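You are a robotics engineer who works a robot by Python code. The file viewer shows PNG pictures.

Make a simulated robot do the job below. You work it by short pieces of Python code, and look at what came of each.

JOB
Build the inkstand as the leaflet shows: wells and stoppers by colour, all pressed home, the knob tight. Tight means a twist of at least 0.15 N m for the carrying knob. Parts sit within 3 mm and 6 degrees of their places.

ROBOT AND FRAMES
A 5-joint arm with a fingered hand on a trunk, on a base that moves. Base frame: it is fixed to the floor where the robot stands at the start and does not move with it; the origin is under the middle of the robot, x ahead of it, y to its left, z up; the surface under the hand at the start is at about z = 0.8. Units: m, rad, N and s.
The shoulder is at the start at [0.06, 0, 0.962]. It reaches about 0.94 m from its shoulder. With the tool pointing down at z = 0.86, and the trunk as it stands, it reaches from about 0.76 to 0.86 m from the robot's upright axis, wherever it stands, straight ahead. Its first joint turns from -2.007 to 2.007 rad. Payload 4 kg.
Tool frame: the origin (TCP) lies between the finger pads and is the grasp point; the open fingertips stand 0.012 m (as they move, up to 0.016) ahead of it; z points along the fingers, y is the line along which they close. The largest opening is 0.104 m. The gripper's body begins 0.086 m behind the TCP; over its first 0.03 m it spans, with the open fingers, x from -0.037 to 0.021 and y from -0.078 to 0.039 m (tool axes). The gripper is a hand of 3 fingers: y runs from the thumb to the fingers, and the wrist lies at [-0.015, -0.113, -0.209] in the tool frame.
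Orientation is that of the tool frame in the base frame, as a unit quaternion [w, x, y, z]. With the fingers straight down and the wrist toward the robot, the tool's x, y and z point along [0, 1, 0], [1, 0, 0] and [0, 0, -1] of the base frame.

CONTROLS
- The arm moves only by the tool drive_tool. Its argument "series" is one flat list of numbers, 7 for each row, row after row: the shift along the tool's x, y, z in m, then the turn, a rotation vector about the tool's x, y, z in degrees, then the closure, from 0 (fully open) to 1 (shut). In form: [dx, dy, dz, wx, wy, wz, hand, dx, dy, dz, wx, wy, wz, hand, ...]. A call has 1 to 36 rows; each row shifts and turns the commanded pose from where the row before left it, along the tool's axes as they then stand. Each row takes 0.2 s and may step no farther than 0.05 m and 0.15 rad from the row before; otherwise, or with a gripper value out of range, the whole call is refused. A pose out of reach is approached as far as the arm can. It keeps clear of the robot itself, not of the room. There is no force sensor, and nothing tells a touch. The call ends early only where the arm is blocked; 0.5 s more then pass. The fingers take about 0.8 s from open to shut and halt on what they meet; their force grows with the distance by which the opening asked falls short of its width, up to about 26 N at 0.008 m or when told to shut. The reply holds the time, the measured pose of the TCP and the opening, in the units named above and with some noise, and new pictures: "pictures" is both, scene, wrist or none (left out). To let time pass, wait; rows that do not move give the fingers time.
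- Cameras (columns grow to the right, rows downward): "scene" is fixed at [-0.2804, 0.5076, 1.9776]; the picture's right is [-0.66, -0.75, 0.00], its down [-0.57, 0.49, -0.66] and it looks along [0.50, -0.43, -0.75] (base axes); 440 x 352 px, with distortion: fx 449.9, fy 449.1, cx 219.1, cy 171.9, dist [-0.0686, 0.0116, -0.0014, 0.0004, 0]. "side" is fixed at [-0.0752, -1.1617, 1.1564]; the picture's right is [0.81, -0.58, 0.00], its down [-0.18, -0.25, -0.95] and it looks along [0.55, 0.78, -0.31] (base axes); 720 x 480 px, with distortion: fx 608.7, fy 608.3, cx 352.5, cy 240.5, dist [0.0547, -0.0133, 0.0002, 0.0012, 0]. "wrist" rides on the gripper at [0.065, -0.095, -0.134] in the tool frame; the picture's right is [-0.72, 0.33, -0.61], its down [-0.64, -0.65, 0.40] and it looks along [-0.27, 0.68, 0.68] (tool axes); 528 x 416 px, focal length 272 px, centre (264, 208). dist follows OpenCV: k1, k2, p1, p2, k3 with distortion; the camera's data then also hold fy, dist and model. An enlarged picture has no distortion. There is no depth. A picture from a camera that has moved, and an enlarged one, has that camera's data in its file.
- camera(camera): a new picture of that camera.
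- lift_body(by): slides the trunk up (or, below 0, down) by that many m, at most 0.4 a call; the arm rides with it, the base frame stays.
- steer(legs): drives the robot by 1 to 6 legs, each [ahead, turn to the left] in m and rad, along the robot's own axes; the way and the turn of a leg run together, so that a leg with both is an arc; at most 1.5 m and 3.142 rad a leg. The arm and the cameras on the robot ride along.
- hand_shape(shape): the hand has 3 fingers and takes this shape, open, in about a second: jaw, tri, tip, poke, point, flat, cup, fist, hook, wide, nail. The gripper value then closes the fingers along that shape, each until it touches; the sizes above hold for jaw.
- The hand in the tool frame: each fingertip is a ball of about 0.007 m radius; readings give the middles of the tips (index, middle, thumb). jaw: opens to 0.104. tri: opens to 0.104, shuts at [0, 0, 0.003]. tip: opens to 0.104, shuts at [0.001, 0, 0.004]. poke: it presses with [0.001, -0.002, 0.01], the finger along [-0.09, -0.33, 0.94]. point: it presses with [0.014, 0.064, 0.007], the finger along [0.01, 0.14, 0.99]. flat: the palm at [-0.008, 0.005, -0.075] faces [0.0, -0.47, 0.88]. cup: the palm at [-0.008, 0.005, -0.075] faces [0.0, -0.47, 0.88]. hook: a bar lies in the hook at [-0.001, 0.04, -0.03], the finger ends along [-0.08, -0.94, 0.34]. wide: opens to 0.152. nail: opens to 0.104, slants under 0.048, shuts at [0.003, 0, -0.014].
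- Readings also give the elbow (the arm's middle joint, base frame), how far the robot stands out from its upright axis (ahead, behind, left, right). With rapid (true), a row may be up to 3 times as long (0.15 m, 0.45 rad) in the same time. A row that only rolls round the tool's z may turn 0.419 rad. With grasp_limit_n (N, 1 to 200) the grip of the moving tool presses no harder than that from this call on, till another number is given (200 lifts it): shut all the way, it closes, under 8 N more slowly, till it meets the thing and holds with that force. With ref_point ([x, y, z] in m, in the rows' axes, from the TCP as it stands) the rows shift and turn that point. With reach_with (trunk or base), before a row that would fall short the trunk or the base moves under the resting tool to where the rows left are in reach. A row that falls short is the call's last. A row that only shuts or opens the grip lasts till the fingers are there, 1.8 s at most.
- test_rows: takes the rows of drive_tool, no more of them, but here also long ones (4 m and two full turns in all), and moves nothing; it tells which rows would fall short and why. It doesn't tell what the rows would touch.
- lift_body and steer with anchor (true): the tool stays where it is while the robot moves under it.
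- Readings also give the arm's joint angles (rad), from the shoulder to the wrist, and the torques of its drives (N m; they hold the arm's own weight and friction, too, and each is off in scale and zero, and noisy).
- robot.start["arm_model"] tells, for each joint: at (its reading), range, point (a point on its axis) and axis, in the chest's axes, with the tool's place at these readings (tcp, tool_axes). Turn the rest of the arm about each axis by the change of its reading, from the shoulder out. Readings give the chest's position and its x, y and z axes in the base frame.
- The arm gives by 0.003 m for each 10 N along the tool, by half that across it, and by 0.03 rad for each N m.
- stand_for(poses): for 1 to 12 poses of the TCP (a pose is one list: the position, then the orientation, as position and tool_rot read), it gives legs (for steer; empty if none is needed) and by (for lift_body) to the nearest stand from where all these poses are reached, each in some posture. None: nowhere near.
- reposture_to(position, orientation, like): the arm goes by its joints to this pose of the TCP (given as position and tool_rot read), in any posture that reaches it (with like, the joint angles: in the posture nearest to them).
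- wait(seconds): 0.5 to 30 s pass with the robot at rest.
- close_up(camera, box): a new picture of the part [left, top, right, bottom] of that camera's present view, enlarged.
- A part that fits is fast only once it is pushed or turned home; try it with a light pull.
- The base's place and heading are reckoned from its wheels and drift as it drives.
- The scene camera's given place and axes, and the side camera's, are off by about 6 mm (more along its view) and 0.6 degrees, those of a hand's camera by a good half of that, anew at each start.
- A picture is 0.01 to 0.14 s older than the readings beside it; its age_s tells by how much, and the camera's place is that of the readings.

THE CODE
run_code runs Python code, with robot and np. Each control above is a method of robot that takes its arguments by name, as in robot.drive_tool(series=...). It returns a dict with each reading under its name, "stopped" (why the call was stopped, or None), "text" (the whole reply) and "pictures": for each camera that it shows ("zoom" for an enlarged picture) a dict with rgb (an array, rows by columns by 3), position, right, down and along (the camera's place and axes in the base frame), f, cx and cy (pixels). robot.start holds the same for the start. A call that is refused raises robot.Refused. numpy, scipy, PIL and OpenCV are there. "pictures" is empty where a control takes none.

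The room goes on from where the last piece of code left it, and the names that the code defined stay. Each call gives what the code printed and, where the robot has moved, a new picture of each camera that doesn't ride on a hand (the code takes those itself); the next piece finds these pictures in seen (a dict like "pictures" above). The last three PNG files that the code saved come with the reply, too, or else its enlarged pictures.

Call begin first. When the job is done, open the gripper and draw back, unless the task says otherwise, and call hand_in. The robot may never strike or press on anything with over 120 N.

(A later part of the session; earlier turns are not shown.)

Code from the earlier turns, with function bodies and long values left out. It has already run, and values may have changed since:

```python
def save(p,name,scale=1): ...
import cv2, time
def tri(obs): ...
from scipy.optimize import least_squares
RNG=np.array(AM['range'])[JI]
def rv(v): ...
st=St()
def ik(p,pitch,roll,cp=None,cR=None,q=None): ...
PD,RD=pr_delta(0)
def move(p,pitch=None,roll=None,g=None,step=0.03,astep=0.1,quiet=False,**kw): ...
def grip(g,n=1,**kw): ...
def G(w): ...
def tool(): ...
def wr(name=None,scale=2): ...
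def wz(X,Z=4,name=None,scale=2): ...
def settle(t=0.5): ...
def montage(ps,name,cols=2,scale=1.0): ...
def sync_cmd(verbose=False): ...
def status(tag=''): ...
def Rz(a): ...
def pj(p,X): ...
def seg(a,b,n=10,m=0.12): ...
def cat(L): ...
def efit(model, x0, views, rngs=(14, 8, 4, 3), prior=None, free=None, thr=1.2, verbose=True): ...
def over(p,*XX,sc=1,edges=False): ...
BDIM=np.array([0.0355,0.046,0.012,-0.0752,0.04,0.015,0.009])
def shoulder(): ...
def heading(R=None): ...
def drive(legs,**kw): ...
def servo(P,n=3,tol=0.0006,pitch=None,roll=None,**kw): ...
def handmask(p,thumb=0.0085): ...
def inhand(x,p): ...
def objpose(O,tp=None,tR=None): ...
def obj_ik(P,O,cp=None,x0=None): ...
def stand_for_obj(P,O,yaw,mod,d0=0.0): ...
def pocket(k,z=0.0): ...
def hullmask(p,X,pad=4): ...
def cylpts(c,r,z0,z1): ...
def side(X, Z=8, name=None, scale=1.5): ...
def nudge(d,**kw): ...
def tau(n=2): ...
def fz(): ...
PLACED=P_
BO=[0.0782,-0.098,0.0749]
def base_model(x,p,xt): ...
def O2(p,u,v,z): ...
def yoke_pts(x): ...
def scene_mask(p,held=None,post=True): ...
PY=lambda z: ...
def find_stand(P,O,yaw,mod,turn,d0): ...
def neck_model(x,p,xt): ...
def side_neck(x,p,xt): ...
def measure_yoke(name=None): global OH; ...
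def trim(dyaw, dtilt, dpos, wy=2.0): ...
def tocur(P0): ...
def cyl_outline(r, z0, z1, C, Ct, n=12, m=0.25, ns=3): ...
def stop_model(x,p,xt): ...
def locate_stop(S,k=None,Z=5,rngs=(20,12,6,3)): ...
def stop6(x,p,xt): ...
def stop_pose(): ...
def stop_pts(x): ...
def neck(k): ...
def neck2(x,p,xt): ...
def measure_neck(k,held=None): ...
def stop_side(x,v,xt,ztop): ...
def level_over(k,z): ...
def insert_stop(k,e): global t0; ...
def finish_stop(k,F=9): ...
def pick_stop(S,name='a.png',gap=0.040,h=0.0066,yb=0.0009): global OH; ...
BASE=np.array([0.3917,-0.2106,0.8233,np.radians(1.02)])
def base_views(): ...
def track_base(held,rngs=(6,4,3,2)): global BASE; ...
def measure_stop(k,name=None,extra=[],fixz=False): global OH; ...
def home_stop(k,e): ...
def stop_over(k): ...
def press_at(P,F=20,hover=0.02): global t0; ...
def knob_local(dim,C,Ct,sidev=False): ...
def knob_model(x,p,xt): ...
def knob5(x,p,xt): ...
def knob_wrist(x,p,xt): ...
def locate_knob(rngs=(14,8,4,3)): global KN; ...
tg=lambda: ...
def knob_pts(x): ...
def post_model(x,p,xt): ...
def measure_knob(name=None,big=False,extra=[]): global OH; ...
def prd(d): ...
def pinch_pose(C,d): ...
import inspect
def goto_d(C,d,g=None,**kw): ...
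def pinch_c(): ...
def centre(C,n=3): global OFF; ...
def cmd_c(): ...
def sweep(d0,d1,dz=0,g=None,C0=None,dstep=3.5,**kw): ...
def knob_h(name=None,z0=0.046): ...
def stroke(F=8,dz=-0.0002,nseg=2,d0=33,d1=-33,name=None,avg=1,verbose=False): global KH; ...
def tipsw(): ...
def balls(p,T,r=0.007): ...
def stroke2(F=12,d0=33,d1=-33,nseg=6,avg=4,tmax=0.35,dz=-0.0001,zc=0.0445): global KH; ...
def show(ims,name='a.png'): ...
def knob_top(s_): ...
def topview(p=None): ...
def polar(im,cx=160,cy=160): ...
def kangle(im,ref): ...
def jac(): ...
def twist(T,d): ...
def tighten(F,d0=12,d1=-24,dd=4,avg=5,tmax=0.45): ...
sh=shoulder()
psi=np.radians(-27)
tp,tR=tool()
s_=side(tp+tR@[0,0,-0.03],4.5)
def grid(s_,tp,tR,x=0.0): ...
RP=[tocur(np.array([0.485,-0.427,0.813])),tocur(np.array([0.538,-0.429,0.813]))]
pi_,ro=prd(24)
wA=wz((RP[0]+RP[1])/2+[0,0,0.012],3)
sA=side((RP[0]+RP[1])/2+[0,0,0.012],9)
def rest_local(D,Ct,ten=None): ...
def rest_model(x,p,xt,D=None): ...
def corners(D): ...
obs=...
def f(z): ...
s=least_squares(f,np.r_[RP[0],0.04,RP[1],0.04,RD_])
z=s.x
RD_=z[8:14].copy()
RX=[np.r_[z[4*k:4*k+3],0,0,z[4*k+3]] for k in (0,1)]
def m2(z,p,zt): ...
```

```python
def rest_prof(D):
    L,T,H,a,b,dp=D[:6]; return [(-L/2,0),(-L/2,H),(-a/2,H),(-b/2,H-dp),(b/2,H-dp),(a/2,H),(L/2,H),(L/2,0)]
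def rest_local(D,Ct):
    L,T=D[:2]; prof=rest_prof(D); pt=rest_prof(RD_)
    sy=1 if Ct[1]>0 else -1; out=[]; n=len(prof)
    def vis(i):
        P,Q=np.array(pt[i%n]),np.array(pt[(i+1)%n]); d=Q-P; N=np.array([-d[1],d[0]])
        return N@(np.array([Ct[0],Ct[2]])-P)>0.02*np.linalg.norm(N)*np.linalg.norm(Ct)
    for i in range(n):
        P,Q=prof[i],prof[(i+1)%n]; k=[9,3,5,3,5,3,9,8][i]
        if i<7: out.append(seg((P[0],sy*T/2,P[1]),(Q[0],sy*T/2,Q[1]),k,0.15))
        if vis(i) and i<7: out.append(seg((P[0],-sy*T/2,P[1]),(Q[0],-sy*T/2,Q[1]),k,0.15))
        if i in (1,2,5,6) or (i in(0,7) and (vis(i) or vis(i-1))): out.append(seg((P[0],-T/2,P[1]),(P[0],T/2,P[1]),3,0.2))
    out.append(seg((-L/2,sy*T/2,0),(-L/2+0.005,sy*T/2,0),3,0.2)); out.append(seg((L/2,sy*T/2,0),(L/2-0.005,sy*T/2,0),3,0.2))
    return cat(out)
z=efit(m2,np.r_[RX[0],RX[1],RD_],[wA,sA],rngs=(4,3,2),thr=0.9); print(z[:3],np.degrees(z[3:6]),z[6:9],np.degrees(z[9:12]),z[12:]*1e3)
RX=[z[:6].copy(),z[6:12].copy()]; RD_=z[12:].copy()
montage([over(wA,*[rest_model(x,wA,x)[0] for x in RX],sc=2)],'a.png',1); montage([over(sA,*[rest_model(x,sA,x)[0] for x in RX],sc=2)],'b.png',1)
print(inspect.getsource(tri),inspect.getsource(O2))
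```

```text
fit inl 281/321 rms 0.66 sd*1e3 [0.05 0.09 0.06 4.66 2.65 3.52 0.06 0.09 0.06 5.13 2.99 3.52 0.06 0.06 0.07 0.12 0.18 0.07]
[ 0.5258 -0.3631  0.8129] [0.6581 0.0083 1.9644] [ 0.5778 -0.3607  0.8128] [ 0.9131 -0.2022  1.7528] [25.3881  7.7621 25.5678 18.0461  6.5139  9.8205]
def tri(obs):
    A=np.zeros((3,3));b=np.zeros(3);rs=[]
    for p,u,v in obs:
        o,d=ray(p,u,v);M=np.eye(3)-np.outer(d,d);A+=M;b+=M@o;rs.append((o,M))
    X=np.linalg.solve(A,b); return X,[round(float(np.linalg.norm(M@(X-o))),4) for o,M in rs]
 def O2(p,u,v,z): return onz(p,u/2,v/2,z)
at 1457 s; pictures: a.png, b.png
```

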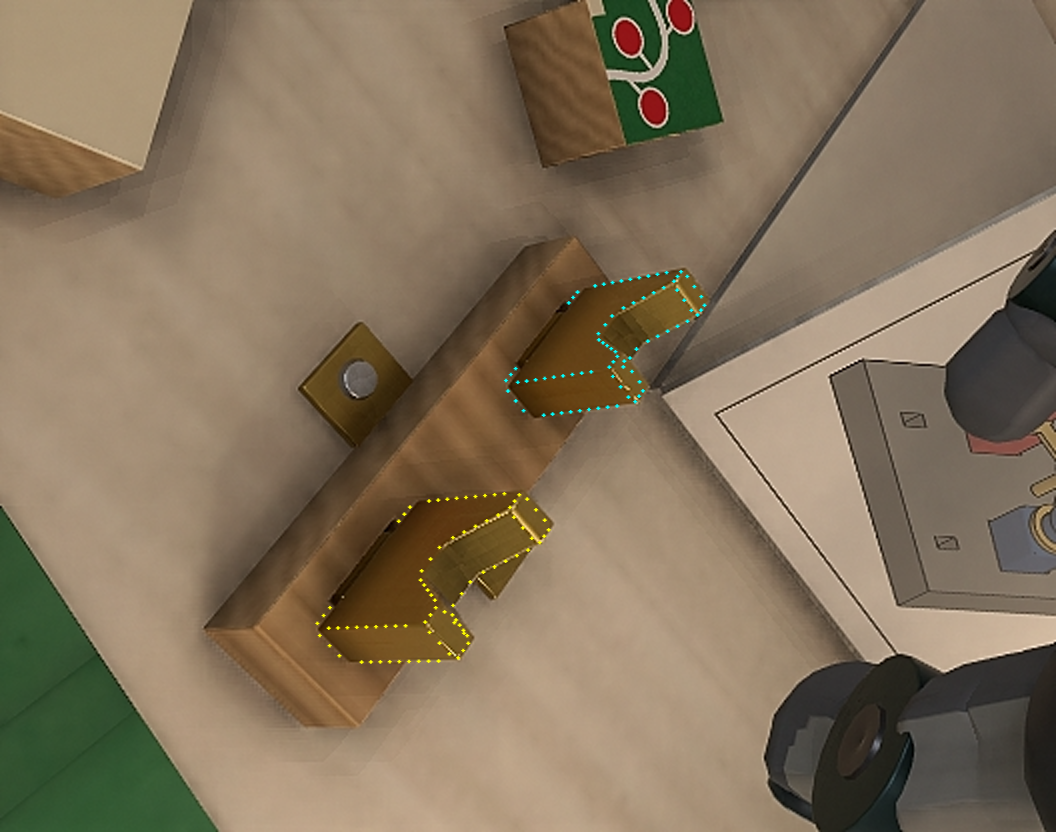

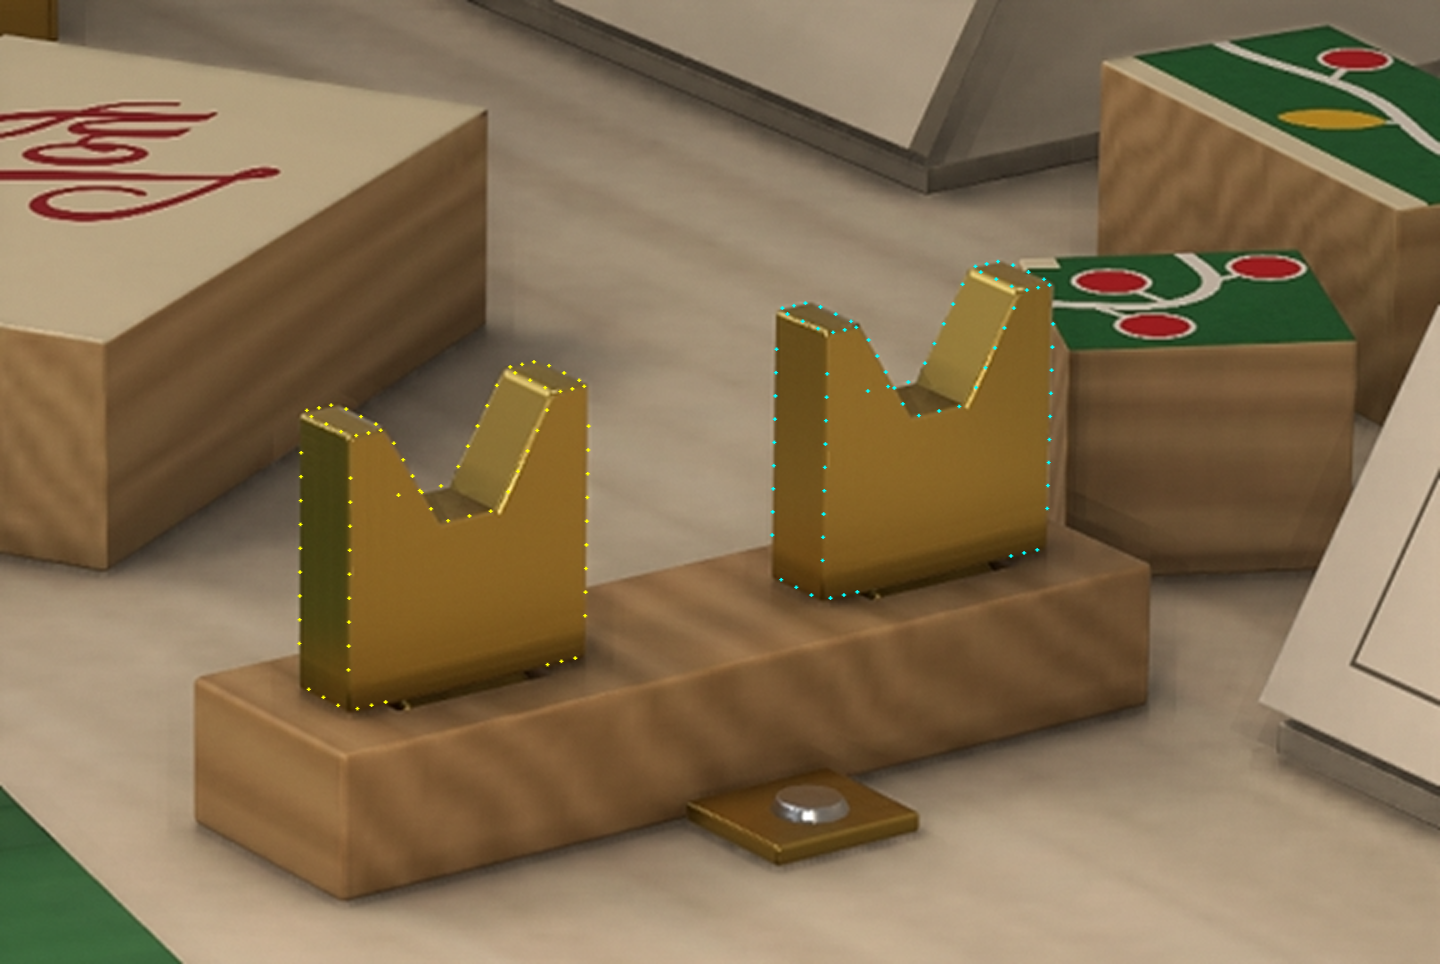

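```python
from scipy.optimize import brentq
def d_for(C,yaw): return brentq(lambda d: heading(pinch_pose(C,d)[1])-yaw,-5,40)
def restpts(x,ten=0.0):
    L,T,H=RD_[:3]; P=np.array([(a*L/2,b*T/2,c) for a in(-1,1) for b in(-1,1) for c in(-ten,H)]); return P@rv(x[3:6]).T+x[:3]
def fit_rest(x0,name=None,Zw=4,rngs=(8,5,3,2),extra=None,ten=None,upright=False):
    w=wz(x0[:3]+[0,0,0.01],Zw); w['mask']=handmask(w); s_=side(x0[:3]+[0,0,0.012],11)
    s_['mask']=sidemask(s_,w)
    pr=(lambda x:np.r_[(x[3:6]-x0[3:6])/0.004]) if upright else None
    x=efit(rest_model,x0,[w,s_],rngs=rngs,thr=0.9,prior=pr)
    print('rest',x[:3],np.degrees(x[3:6]).round(2))
    if name:
        T=tipsw()
        montage([over(w,rest_model(x,w,x)[0],balls(w,T)),over(s_,rest_model(x,s_,x)[0],balls(s_,T))[:,96:624]],name,2,1.3)
    return x,w,s_
def sidemask(s_,w):
    H,W=s_['rgb'].shape[:2]; mk=np.zeros((H,W),np.uint8); t=w['tips']
    for k,dy in ((0,0.009),(2,-0.011)):
        for f in np.linspace(-0.1,1,10):
            X=w['tp']+w['tR']@(t[k]+f*np.array([0,dy,-0.018])); u,v=pj(s_,X)[0]
            cv2.circle(mk,(int(u),int(v)),int(s_['f']*0.0082/np.linalg.norm(X-s_['position'])),1,-1)
    return mk
RD_=np.array([0.0256,0.0078,0.0257,0.018,0.0063,0.0099])
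GH=0.019; YAW=np.radians(2.1)
C=RX[0][:3]+[0,0,GH]; dR=d_for(C,YAW); print('delta',dR)
goto_d(C+[0,0,0.05],dR,G(0.033)); settle()
goto_d(C+[0,0,0.022],dR,step=0.01); settle(); centre(C+[0,0,0.022])
x,w,s_=fit_rest(RX[0],'a.png',upright=True); print((tipsw()-x[:3])*1e3,st.gap)
```

```text
delta 23.316974829134324
centre left [0.54 0.76 0.03]
fit inl 130/139 rms 0.71 sd*1e3 [0.05 0.07 0.03 3.87 2.53 2.11]
rest [ 0.526  -0.3631  0.8127] [ 0.89 -0.57  2.05]
[[ 24.0921  -0.1221  39.9479]
 [ -4.1679   7.9772  92.0089]
 [-24.9237  -2.9535  41.9941]] 0.0329
at 1463 s; pictures: scene, side, a.png
```

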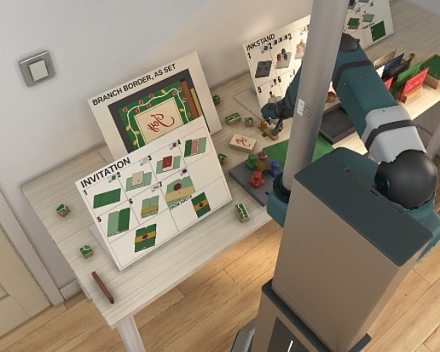

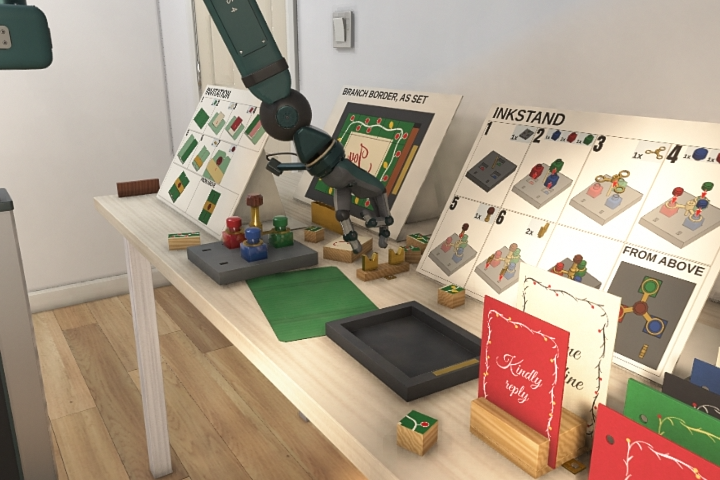

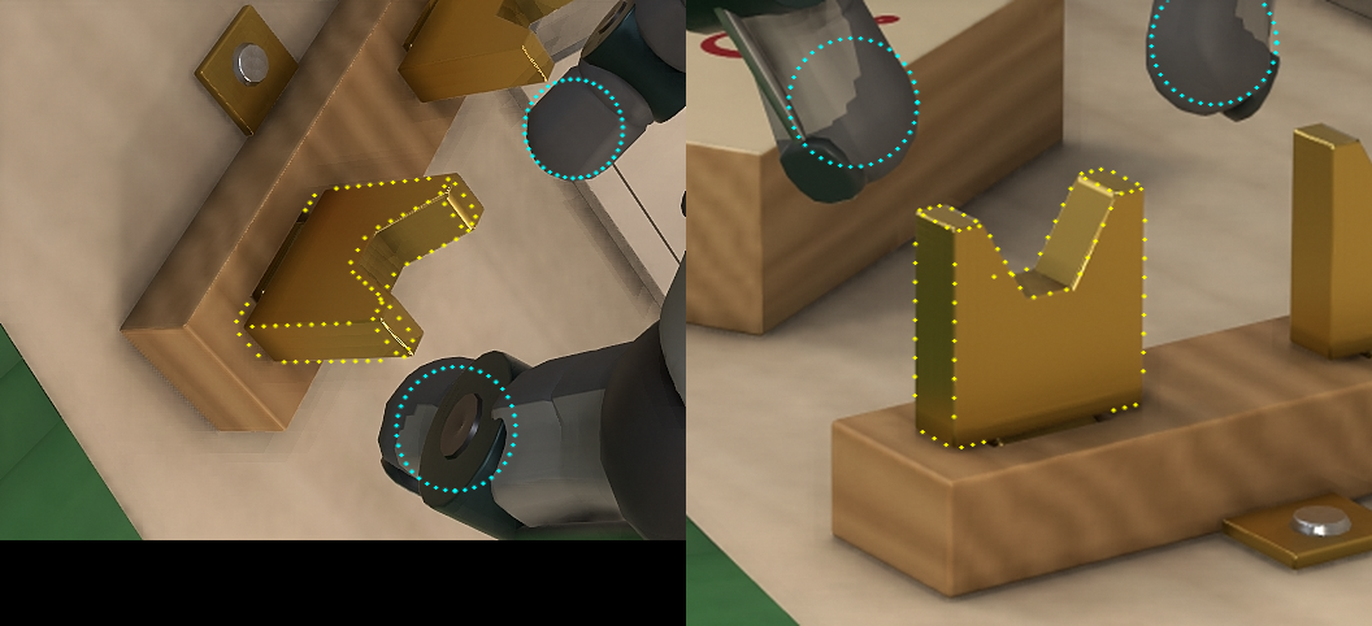

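```python
def tips_in(x,n=3):
    L=[]
    for i in range(n): settle(); L.append((tipsw()[[0,2]]-x[:3])@Rz(x[5]))
    return np.mean(L,0)
def centre_tips(x,h,n=4,tol=0.0005,bx=0):
    for i in range(n):
        T=tips_in(x); e=np.array([bx,0,h])-T.mean(0); print('tips',(T*1e3).round(1).tolist())
        if np.abs(e[:2]).max()<tol and abs(e[2])<0.001: break
        nudge(Rz(x[5])@np.clip(e,-0.003,0.003)*0.9)
RX[0][:3]=x[:3]; RX[0][5]=YAW
nudge([0,0.0012,-0.008],step=0.004); centre_tips(RX[0],GH+0.014,2,0.0008,-0.0005)
nudge([0,0,-0.014],step=0.004); centre_tips(RX[0],GH,4,bx=-0.0003)
x,w,s_=fit_rest(RX[0],'a.png',upright=True); print(st.gap,st.tau)
```

```text
tips [[25.2, 0.1, 32.6], [-23.9, -0.9, 34.5]]
tips [[23.4, 0.4, 31.6], [-25.6, -0.7, 33.6]]
tips [[23.9, 0.0, 17.1], [-25.2, -1.0, 19.1]]
tips [[23.6, 0.6, 17.6], [-25.4, -0.4, 19.5]]
tips [[23.7, 0.8, 18.0], [-25.4, -0.3, 20.0]]
tips [[23.7, 0.8, 18.0], [-25.4, -0.3, 20.0]]
fit inl 108/121 rms 0.72 sd*1e3 [0.06 0.07 0.04 3.83 2.69 2.46]
rest [ 0.5262 -0.3628  0.8126] [ 0.78 -0.54  2.04]
0.0329 [ -0.87 -20.31  -4.29  -0.64  -0.01]
at 1481 s; pictures: scene, side, a.png
```

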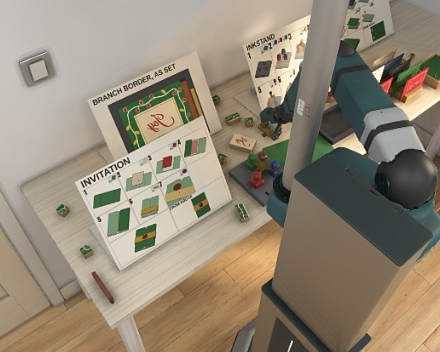

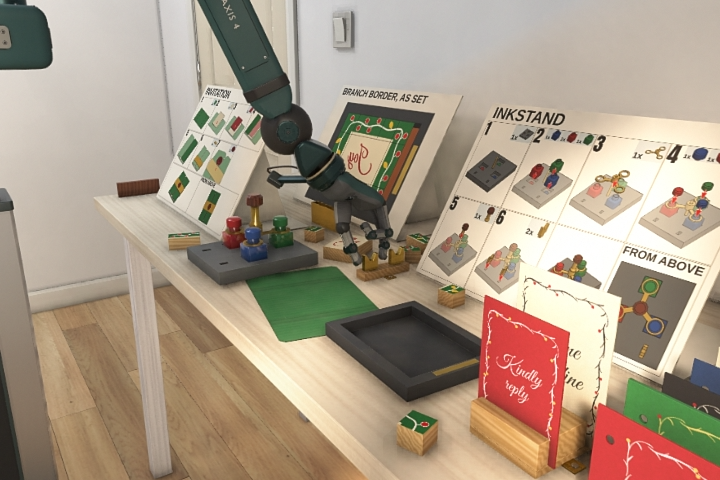

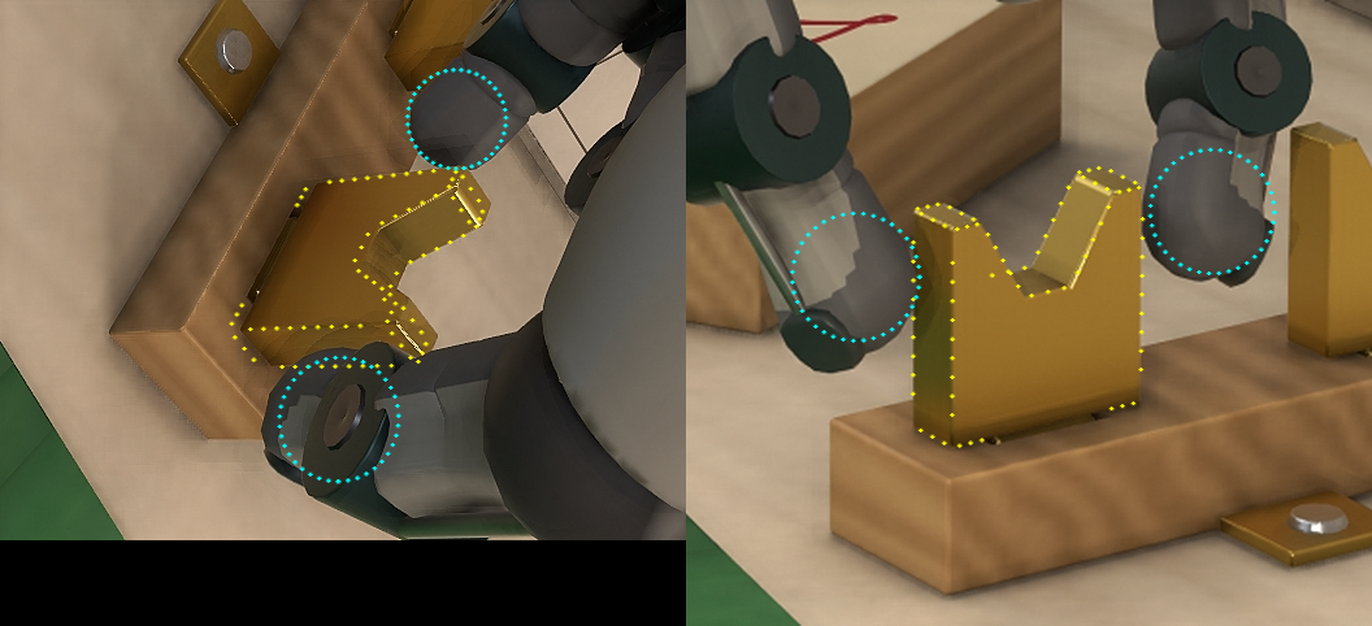

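```python
nudge([0.0006,0,0])
grip(G(0.018),grasp_limit_n=5); grip(1.0,grasp_limit_n=9); print((tips_in(RX[0])*1e3).round(1))
x,w,s_=fit_rest(RX[0],'a.png'); OH=inhand(x,w); t0=tau(2)
for i in range(3):
    nudge([0,0,0.003],step=0.002); print(st.gap,round(fz(),1),((tool()[0]-st.pc)*1e3).round(1))
x,w,s_=fit_rest(objpose(OH),'b.png',rngs=(12,8,5,3,2)); OH=inhand(x,w)
```

```text
grip 0.8269230769230769 gap 0.0209 tips [[0.0001, 0.0167, 0.0041], [-0.0077, -0.0025, -0.0512], [-0.0003, -0.0197, 0.0029]]
grip 1.0 gap 0.0203 tips [[-0.0004, 0.0157, 0.0037], [-0.0073, -0.0034, -0.0577], [-0.0003, -0.0197, 0.0029]]
[[ 17.3   0.5  19.9]
 [-19.    0.6  19.8]]
fit inl 76/82 rms 0.71 sd*1e3 [0.06 0.07 0.04 4.48 2.9  3.59]
rest [ 0.5256 -0.3628  0.8128] [ 1.54 -0.13  3.4 ]
0.0188 0.3 [-1.  -8.   4.2]
0.0184 -0.3 [-1.  -9.5  6. ]
0.0184 0.2 [-1.  -9.3  5.2]
fit inl 78/82 rms 0.59 sd*1e3 [0.04 0.06 0.03 4.7  2.24 2.87]
rest [ 0.5254 -0.364   0.8209] [0.93 0.84 2.13]
at 1490 s; pictures: scene, side, a.png, b.png
```

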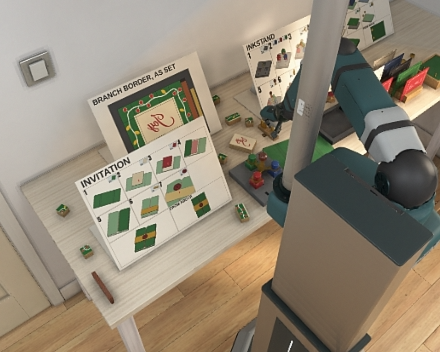

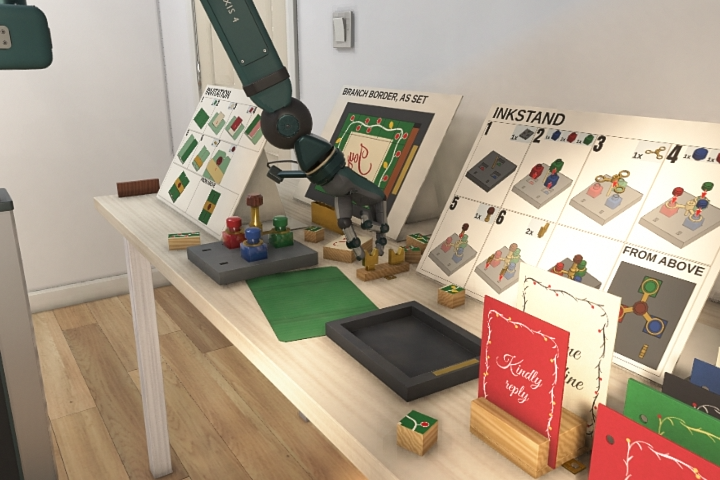

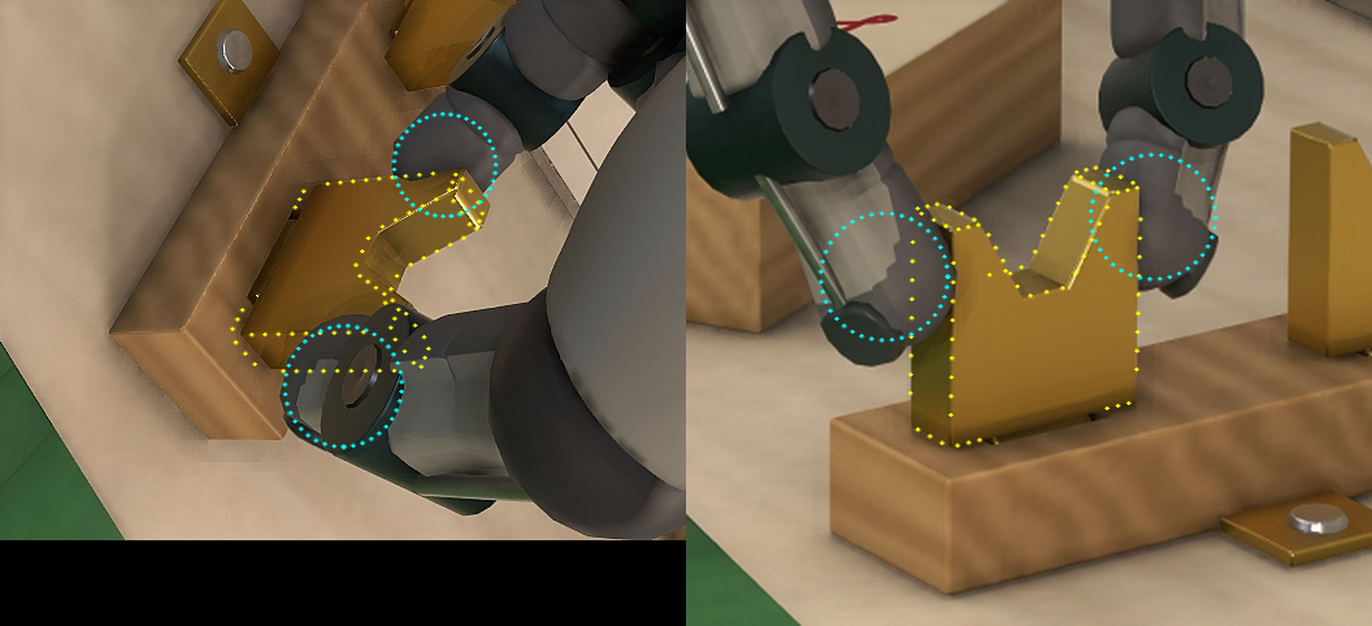

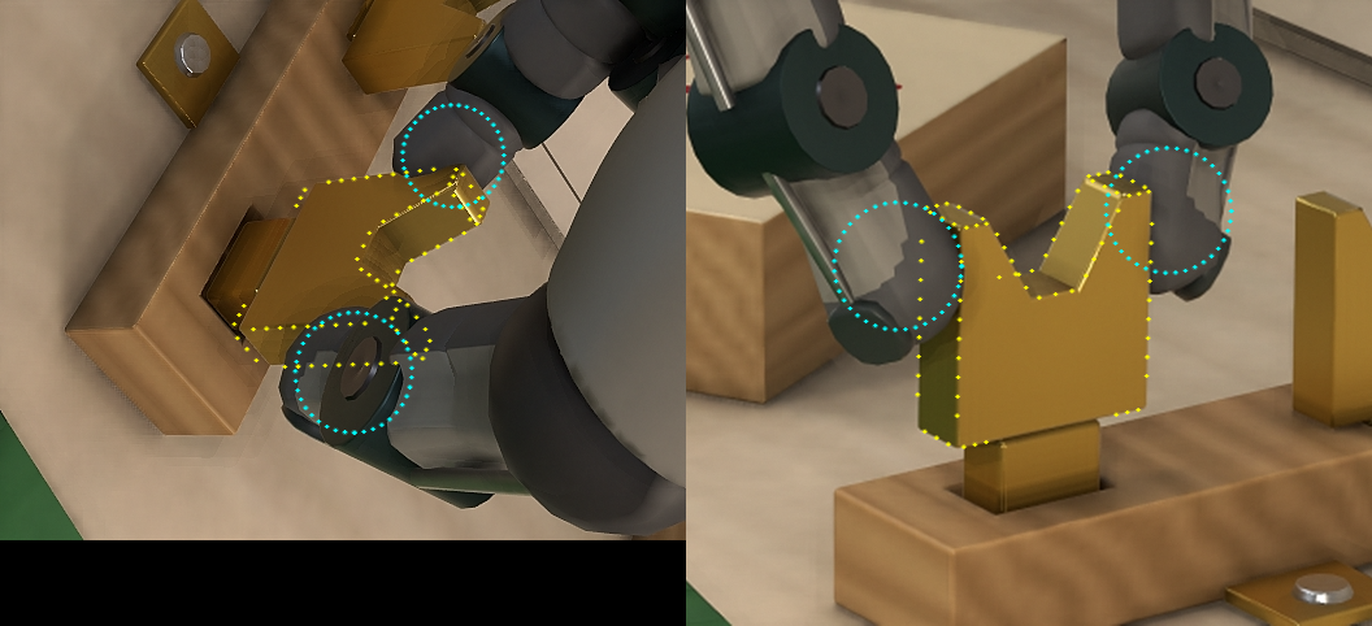

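```python
nudge([0,0.0005,0.008],step=0.002); nudge([0,0,0.02],step=0.005)
status()
x,w,s_=fit_rest(objpose(OH),None,rngs=(12,8,5,3,2)); OH=inhand(x,w)
TEN=np.array([0.014,0.008,0.012])
def tenon_local(Tn,Ct,bottom=True):
    a,b,h=Tn; out=[]
    sx=1 if Ct[0]>0 else -1; sy=1 if Ct[1]>0 else -1
    for (i,j) in ((sx,sy),(-sx,sy),(sx,-sy)):
        out.append(seg((i*a/2,j*b/2,-h+0.0012),(i*a/2,j*b/2,-0.003 if j==sy else -0.005),5,0.05))
    if bottom:
        out.append(seg((-a/2,sy*b/2,-h),(a/2,sy*b/2,-h),7,0.15)); out.append(seg((sx*a/2,-b/2,-h),(sx*a/2,b/2,-h),4,0.2))
    return cat(out)
def tenon_model(x,p,xt,Tn=None):
    Tn=TEN if Tn is None else Tn
    R=rv(x[3:6]); Rt=rv(xt[3:6]); X,T=tenon_local(Tn,Rt.T@(p['position']-xt[:3])); return X@R.T+x[:3],T@R.T
w=wz(x[:3]+[0,0,0.003],5); s_=side(x[:3]+[0,0,0.004],12)
montage([over(w,rest_model(x,w,x)[0],tenon_model(x,w,x)[0],sc=2)],'a.png',1); montage([over(s_,rest_model(x,s_,x)[0],tenon_model(x,s_,x)[0],sc=2)],'b.png',1)
```

```text
 tool [ 0.5266 -0.361   0.8729] err mm [-1.3 -8.7  5.5] rot [-0.48  0.2  -0.12] gap 0.019 q [-1.161  1.244  1.459 -0.276 -0.532] tau [ -0.58 -19.84  -4.52  -0.74  -0.07] t 1493.5
fit inl 61/69 rms 0.58 sd*1e3 [0.05 0.07 0.04 4.43 2.62 3.03]
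rest [ 0.5251 -0.3629  0.8489] [1.   0.31 3.24]
at 1494 s; pictures: scene, side, a.png, b.png
```

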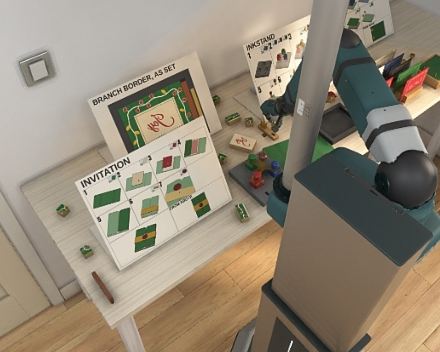

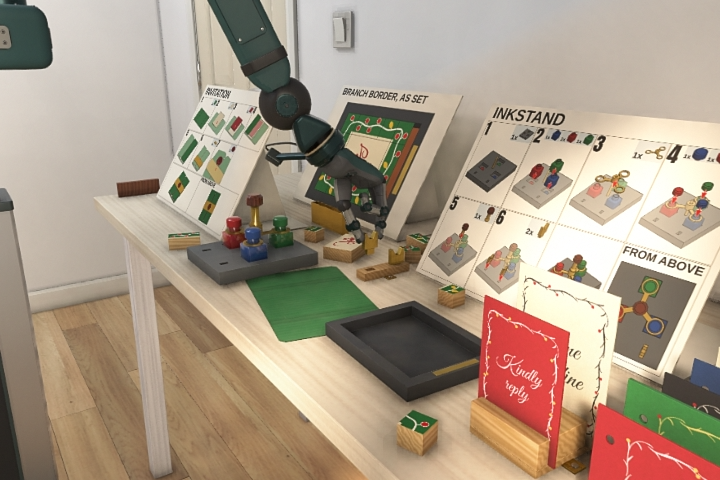

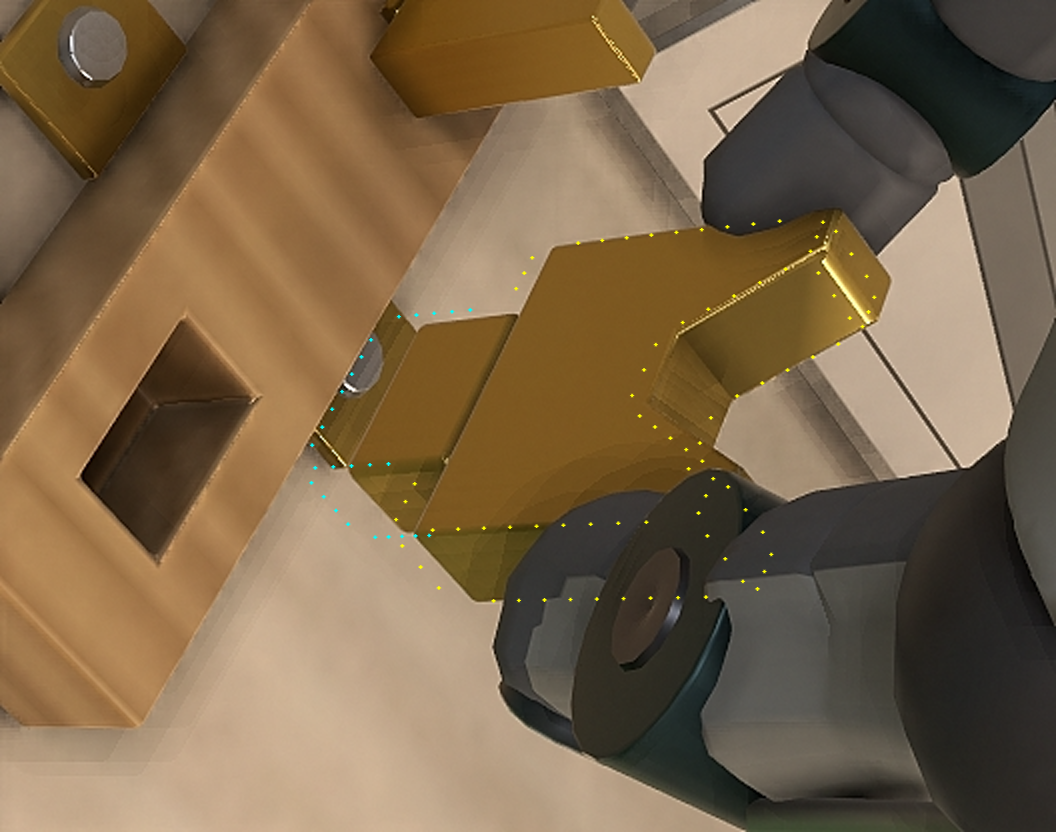

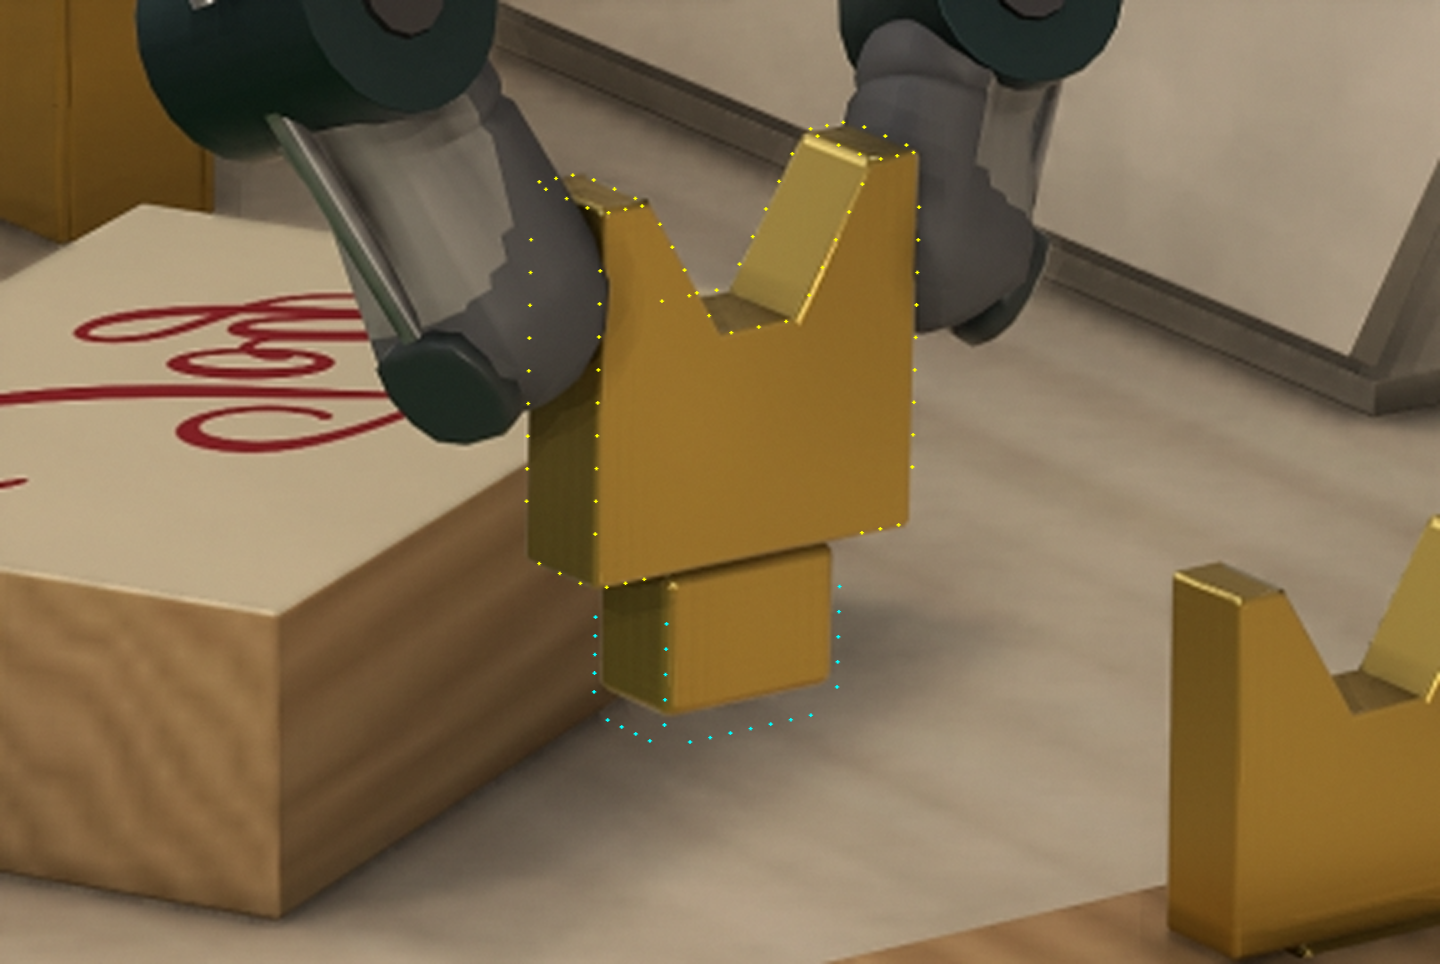

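```python
TEN=np.array([0.013,0.0078,0.0098])
def full_model(x,p,xt): return cat([rest_model(x,p,xt),tenon_model(x,p,xt)])
w['mask']=handmask(w); s_['mask']=sidemask(s_,w)
def m3(z,p,zt):
    x=z[:6].copy(); xt=zt[:6].copy()
    if p is w: x[:3]+=z[6:9]; xt[:3]+=zt[6:9]
    return cat([rest_model(x,p,xt,z[9:15]),tenon_model(x,p,xt,z[15:18])])
z=efit(m3,np.r_[x,0,0,0.0017,RD_,TEN],[w,s_],rngs=(8,5,3,2),thr=0.9,prior=lambda z:np.r_[z[6:9]/0.001,(z[9:15]-RD_)/0.0005,(z[15:]-TEN)/0.0005])
print(z[:3],np.degrees(z[3:6]),z[6:9]*1e3,z[9:]*1e3)
montage([over(w,m3(z,w,z)[0]),over(s_,m3(z,s_,z)[0])[:,96:624]],'a.png',2,1.3)
RD_=z[9:15].copy(); TEN=z[15:].copy(); x=z[:6].copy(); x[:3]+=z[6:9]; OH=inhand(x,w); print(OH[0]*1e3)
sync_cmd(True); status()
```

```text
fit inl 141/149 rms 0.48 sd*1e3 [0.25 0.39 0.16 1.37 0.92 1.69 0.28 0.45 0.24 0.05 0.04 0.04 0.1  0.13 0.05 0.05 0.06 0.04]
[ 0.5251 -0.3629  0.8487] [-0.0356  0.9899  3.6937] [-0.1184  0.0331  2.0415] [25.4624  7.6306 25.474  17.8557  6.4302  9.7096 12.8996  7.7077  9.7758]
[ 5.6519 -1.6525 21.5185]
cmd offset mm [-0.3197 -7.8954  5.5414] deg [-0.2022  0.0953  0.1757]
 tool [ 0.5266 -0.361   0.8729] err mm [-0.9 -0.8 -0. ] rot [-0.27  0.1  -0.3 ] gap 0.019 q [-1.161  1.244  1.459 -0.276 -0.532] tau [ -0.58 -19.84  -4.52  -0.74  -0.07] t 1493.5
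at 1494 s; pictures: scene, side, a.png
```

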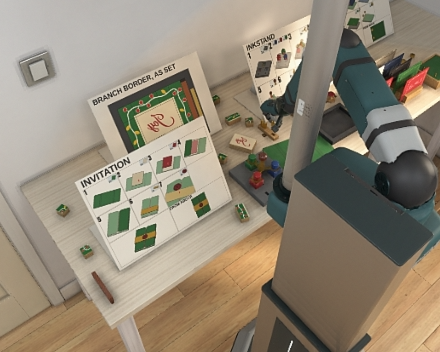

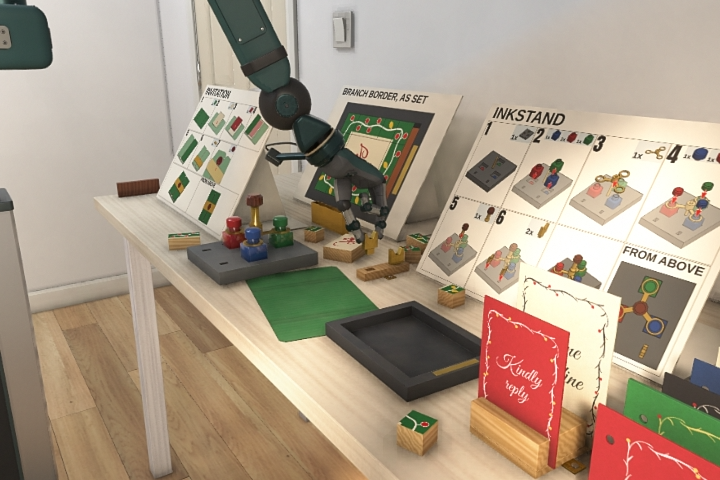

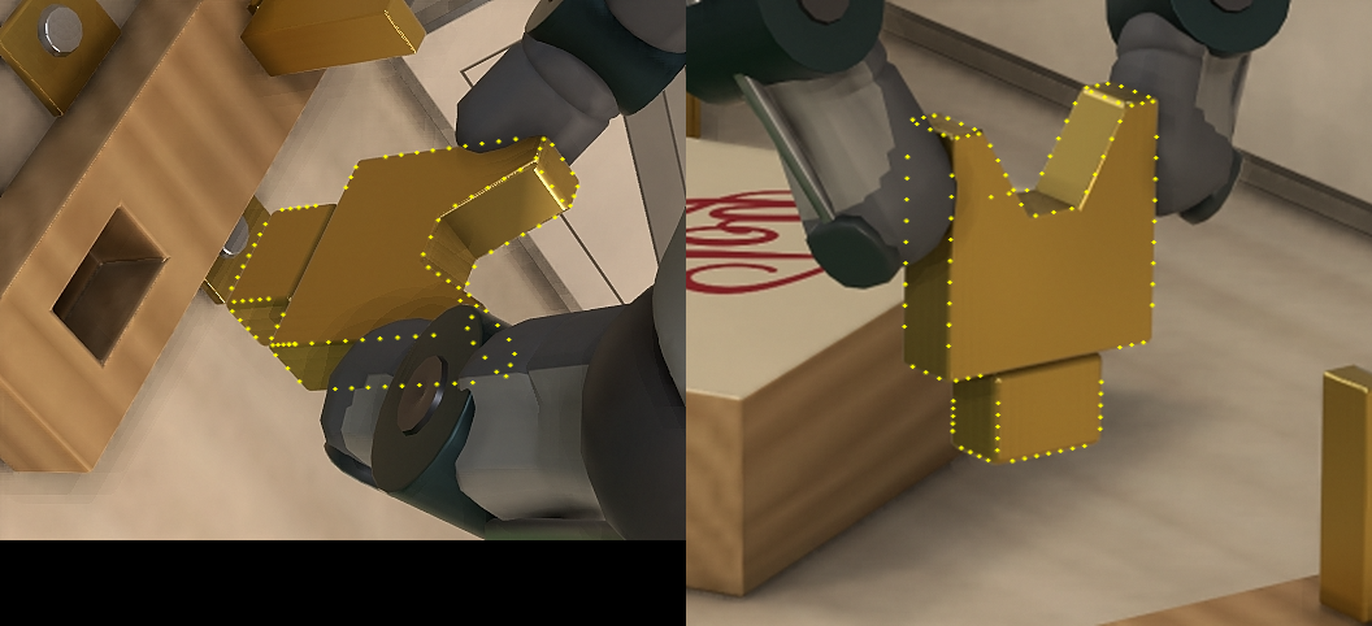

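```python
print(BDIM)
def slot(s,z=0): return BASE[:3]+Rz(BASE[3])@[BDIM[3],s*BDIM[4],z]
move([0.52,-0.355,0.97],quiet=True,step=0.015)
move([0.34,-0.29,0.97],quiet=True,step=0.015); settle(); status()
d=stand_for_obj(slot(-1,0.02),OH,BASE[3],np.pi); print('drive',d)
u=np.array([np.cos(st.base[2]),np.sin(st.base[2]),0])
for z_ in (0.0,0.05,0.12):
    p,pi_,ro,yw,ok=obj_ik(slot(-1,z_),OH,st.cp+u*d); print(p,np.degrees([pi_,ro,yw]),ok,ik(p,pi_,ro,cp=st.cp+u*d)[0])
```

```text
[ 0.0355  0.046   0.012  -0.0752  0.04    0.015   0.009 ]
 tool [ 0.3405 -0.2914  0.971 ] err mm [ 0.5 -1.4  1. ] rot [-0.1   0.31  0.03] gap 0.0199 q [-1.155  0.766  2.318 -0.653 -0.524] tau [ -0.68 -14.33  -2.11  -0.72  -0.09] t 1499.6
drive -0.05359005039500517
[ 0.3287 -0.239   0.8441] [138.1839 -29.8832   2.3235] True [-1.1457  1.1829  2.1219 -0.893  -0.5216]
[ 0.3287 -0.239   0.8941] [138.1839 -29.8832   2.3227] True [-1.1457  1.0246  2.2273 -0.8401 -0.5216]
[ 0.3287 -0.239   0.9641] [138.1839 -29.8832   2.3216] True [-1.1456  0.7908  2.3435 -0.7226 -0.5216]
at 1500 s; pictures: scene, side
```

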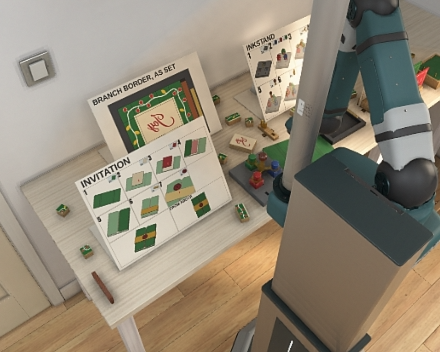

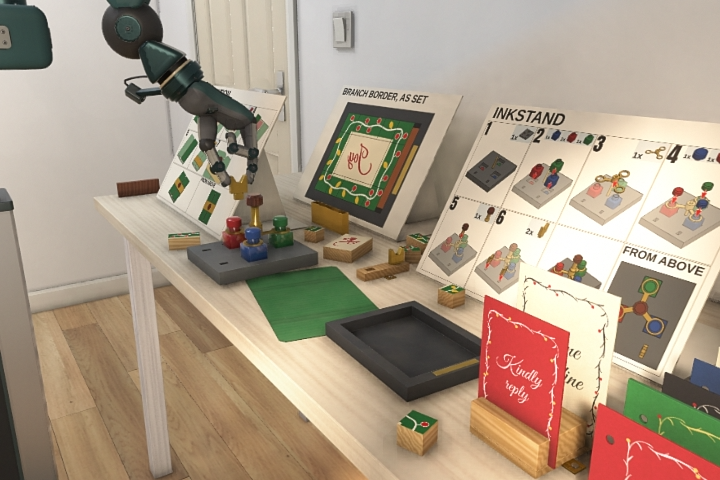

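```python
drive([(d,0)])
p,pi_,ro,yw,ok=obj_ik(slot(-1,0.085)-[0.005,0,0],OH); move(p,pi_,ro,quiet=True,step=0.01); settle(); status(); print(np.degrees(yw))
def held_rest(): return [restpts(objpose(OH),0.01)]
def knobmask(p): return hullmask(p,cylpts(BASE[:3],0.015,0.04,0.097),2)
def track2(rngs=(10,6,4,3,2),held=True):
    global BASE
    vs=[wz(slot(0,0)+[0.01,0.01,0],2.0)]; B0=BASE.copy()
    for p in vs: p['mask']=scene_mask(p,held_rest() if held else None)|knobmask(p)
    for r_ in RESTS_ON:
        for p in vs: p['mask']|=hullmask(p,restpts(np.r_[slot(r_),0,0,BASE[3]]),3)
    BASE=efit(base_model,BASE,vs,rngs=rngs,thr=0.9,prior=lambda x:np.r_[(x[2]-B0[2])/0.0005,(x[:2]-B0[:2])/0.004,(x[3]-B0[3])/0.005]); print('BASE',BASE[:3],np.degrees(BASE[3]).round(2)); return vs
RESTS_ON=[]
vs=track2(); montage([over(vs[0],base_model(BASE,vs[0],BASE)[0],full_model(objpose(OH),vs[0],objpose(OH))[0],sc=2)],'a.png',1)
```

```text
base [-0.077  -0.0133 -1.532 ] -87.8 shoulder [-0.073  -0.0681  1.3084] tcp [ 0.3382 -0.2369  0.9714] stopped None
 tool [ 0.3228 -0.2387  0.9301] err mm [-0.9  0.3  1. ] rot [ 0.11 -0.01  0.22] gap 0.0199 q [-1.14   0.908  2.306 -0.801 -0.52 ] tau [ -0.35 -15.07  -0.67  -0.74  -0.04] t 1502.9
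1.6278067005004295
fit inl 74/77 rms 0.36 sd*1e3 [0.06 0.05 0.11 0.57]
BASE [ 0.401  -0.1975  0.8242] 2.3
at 1503 s; pictures: scene, side, a.png
```

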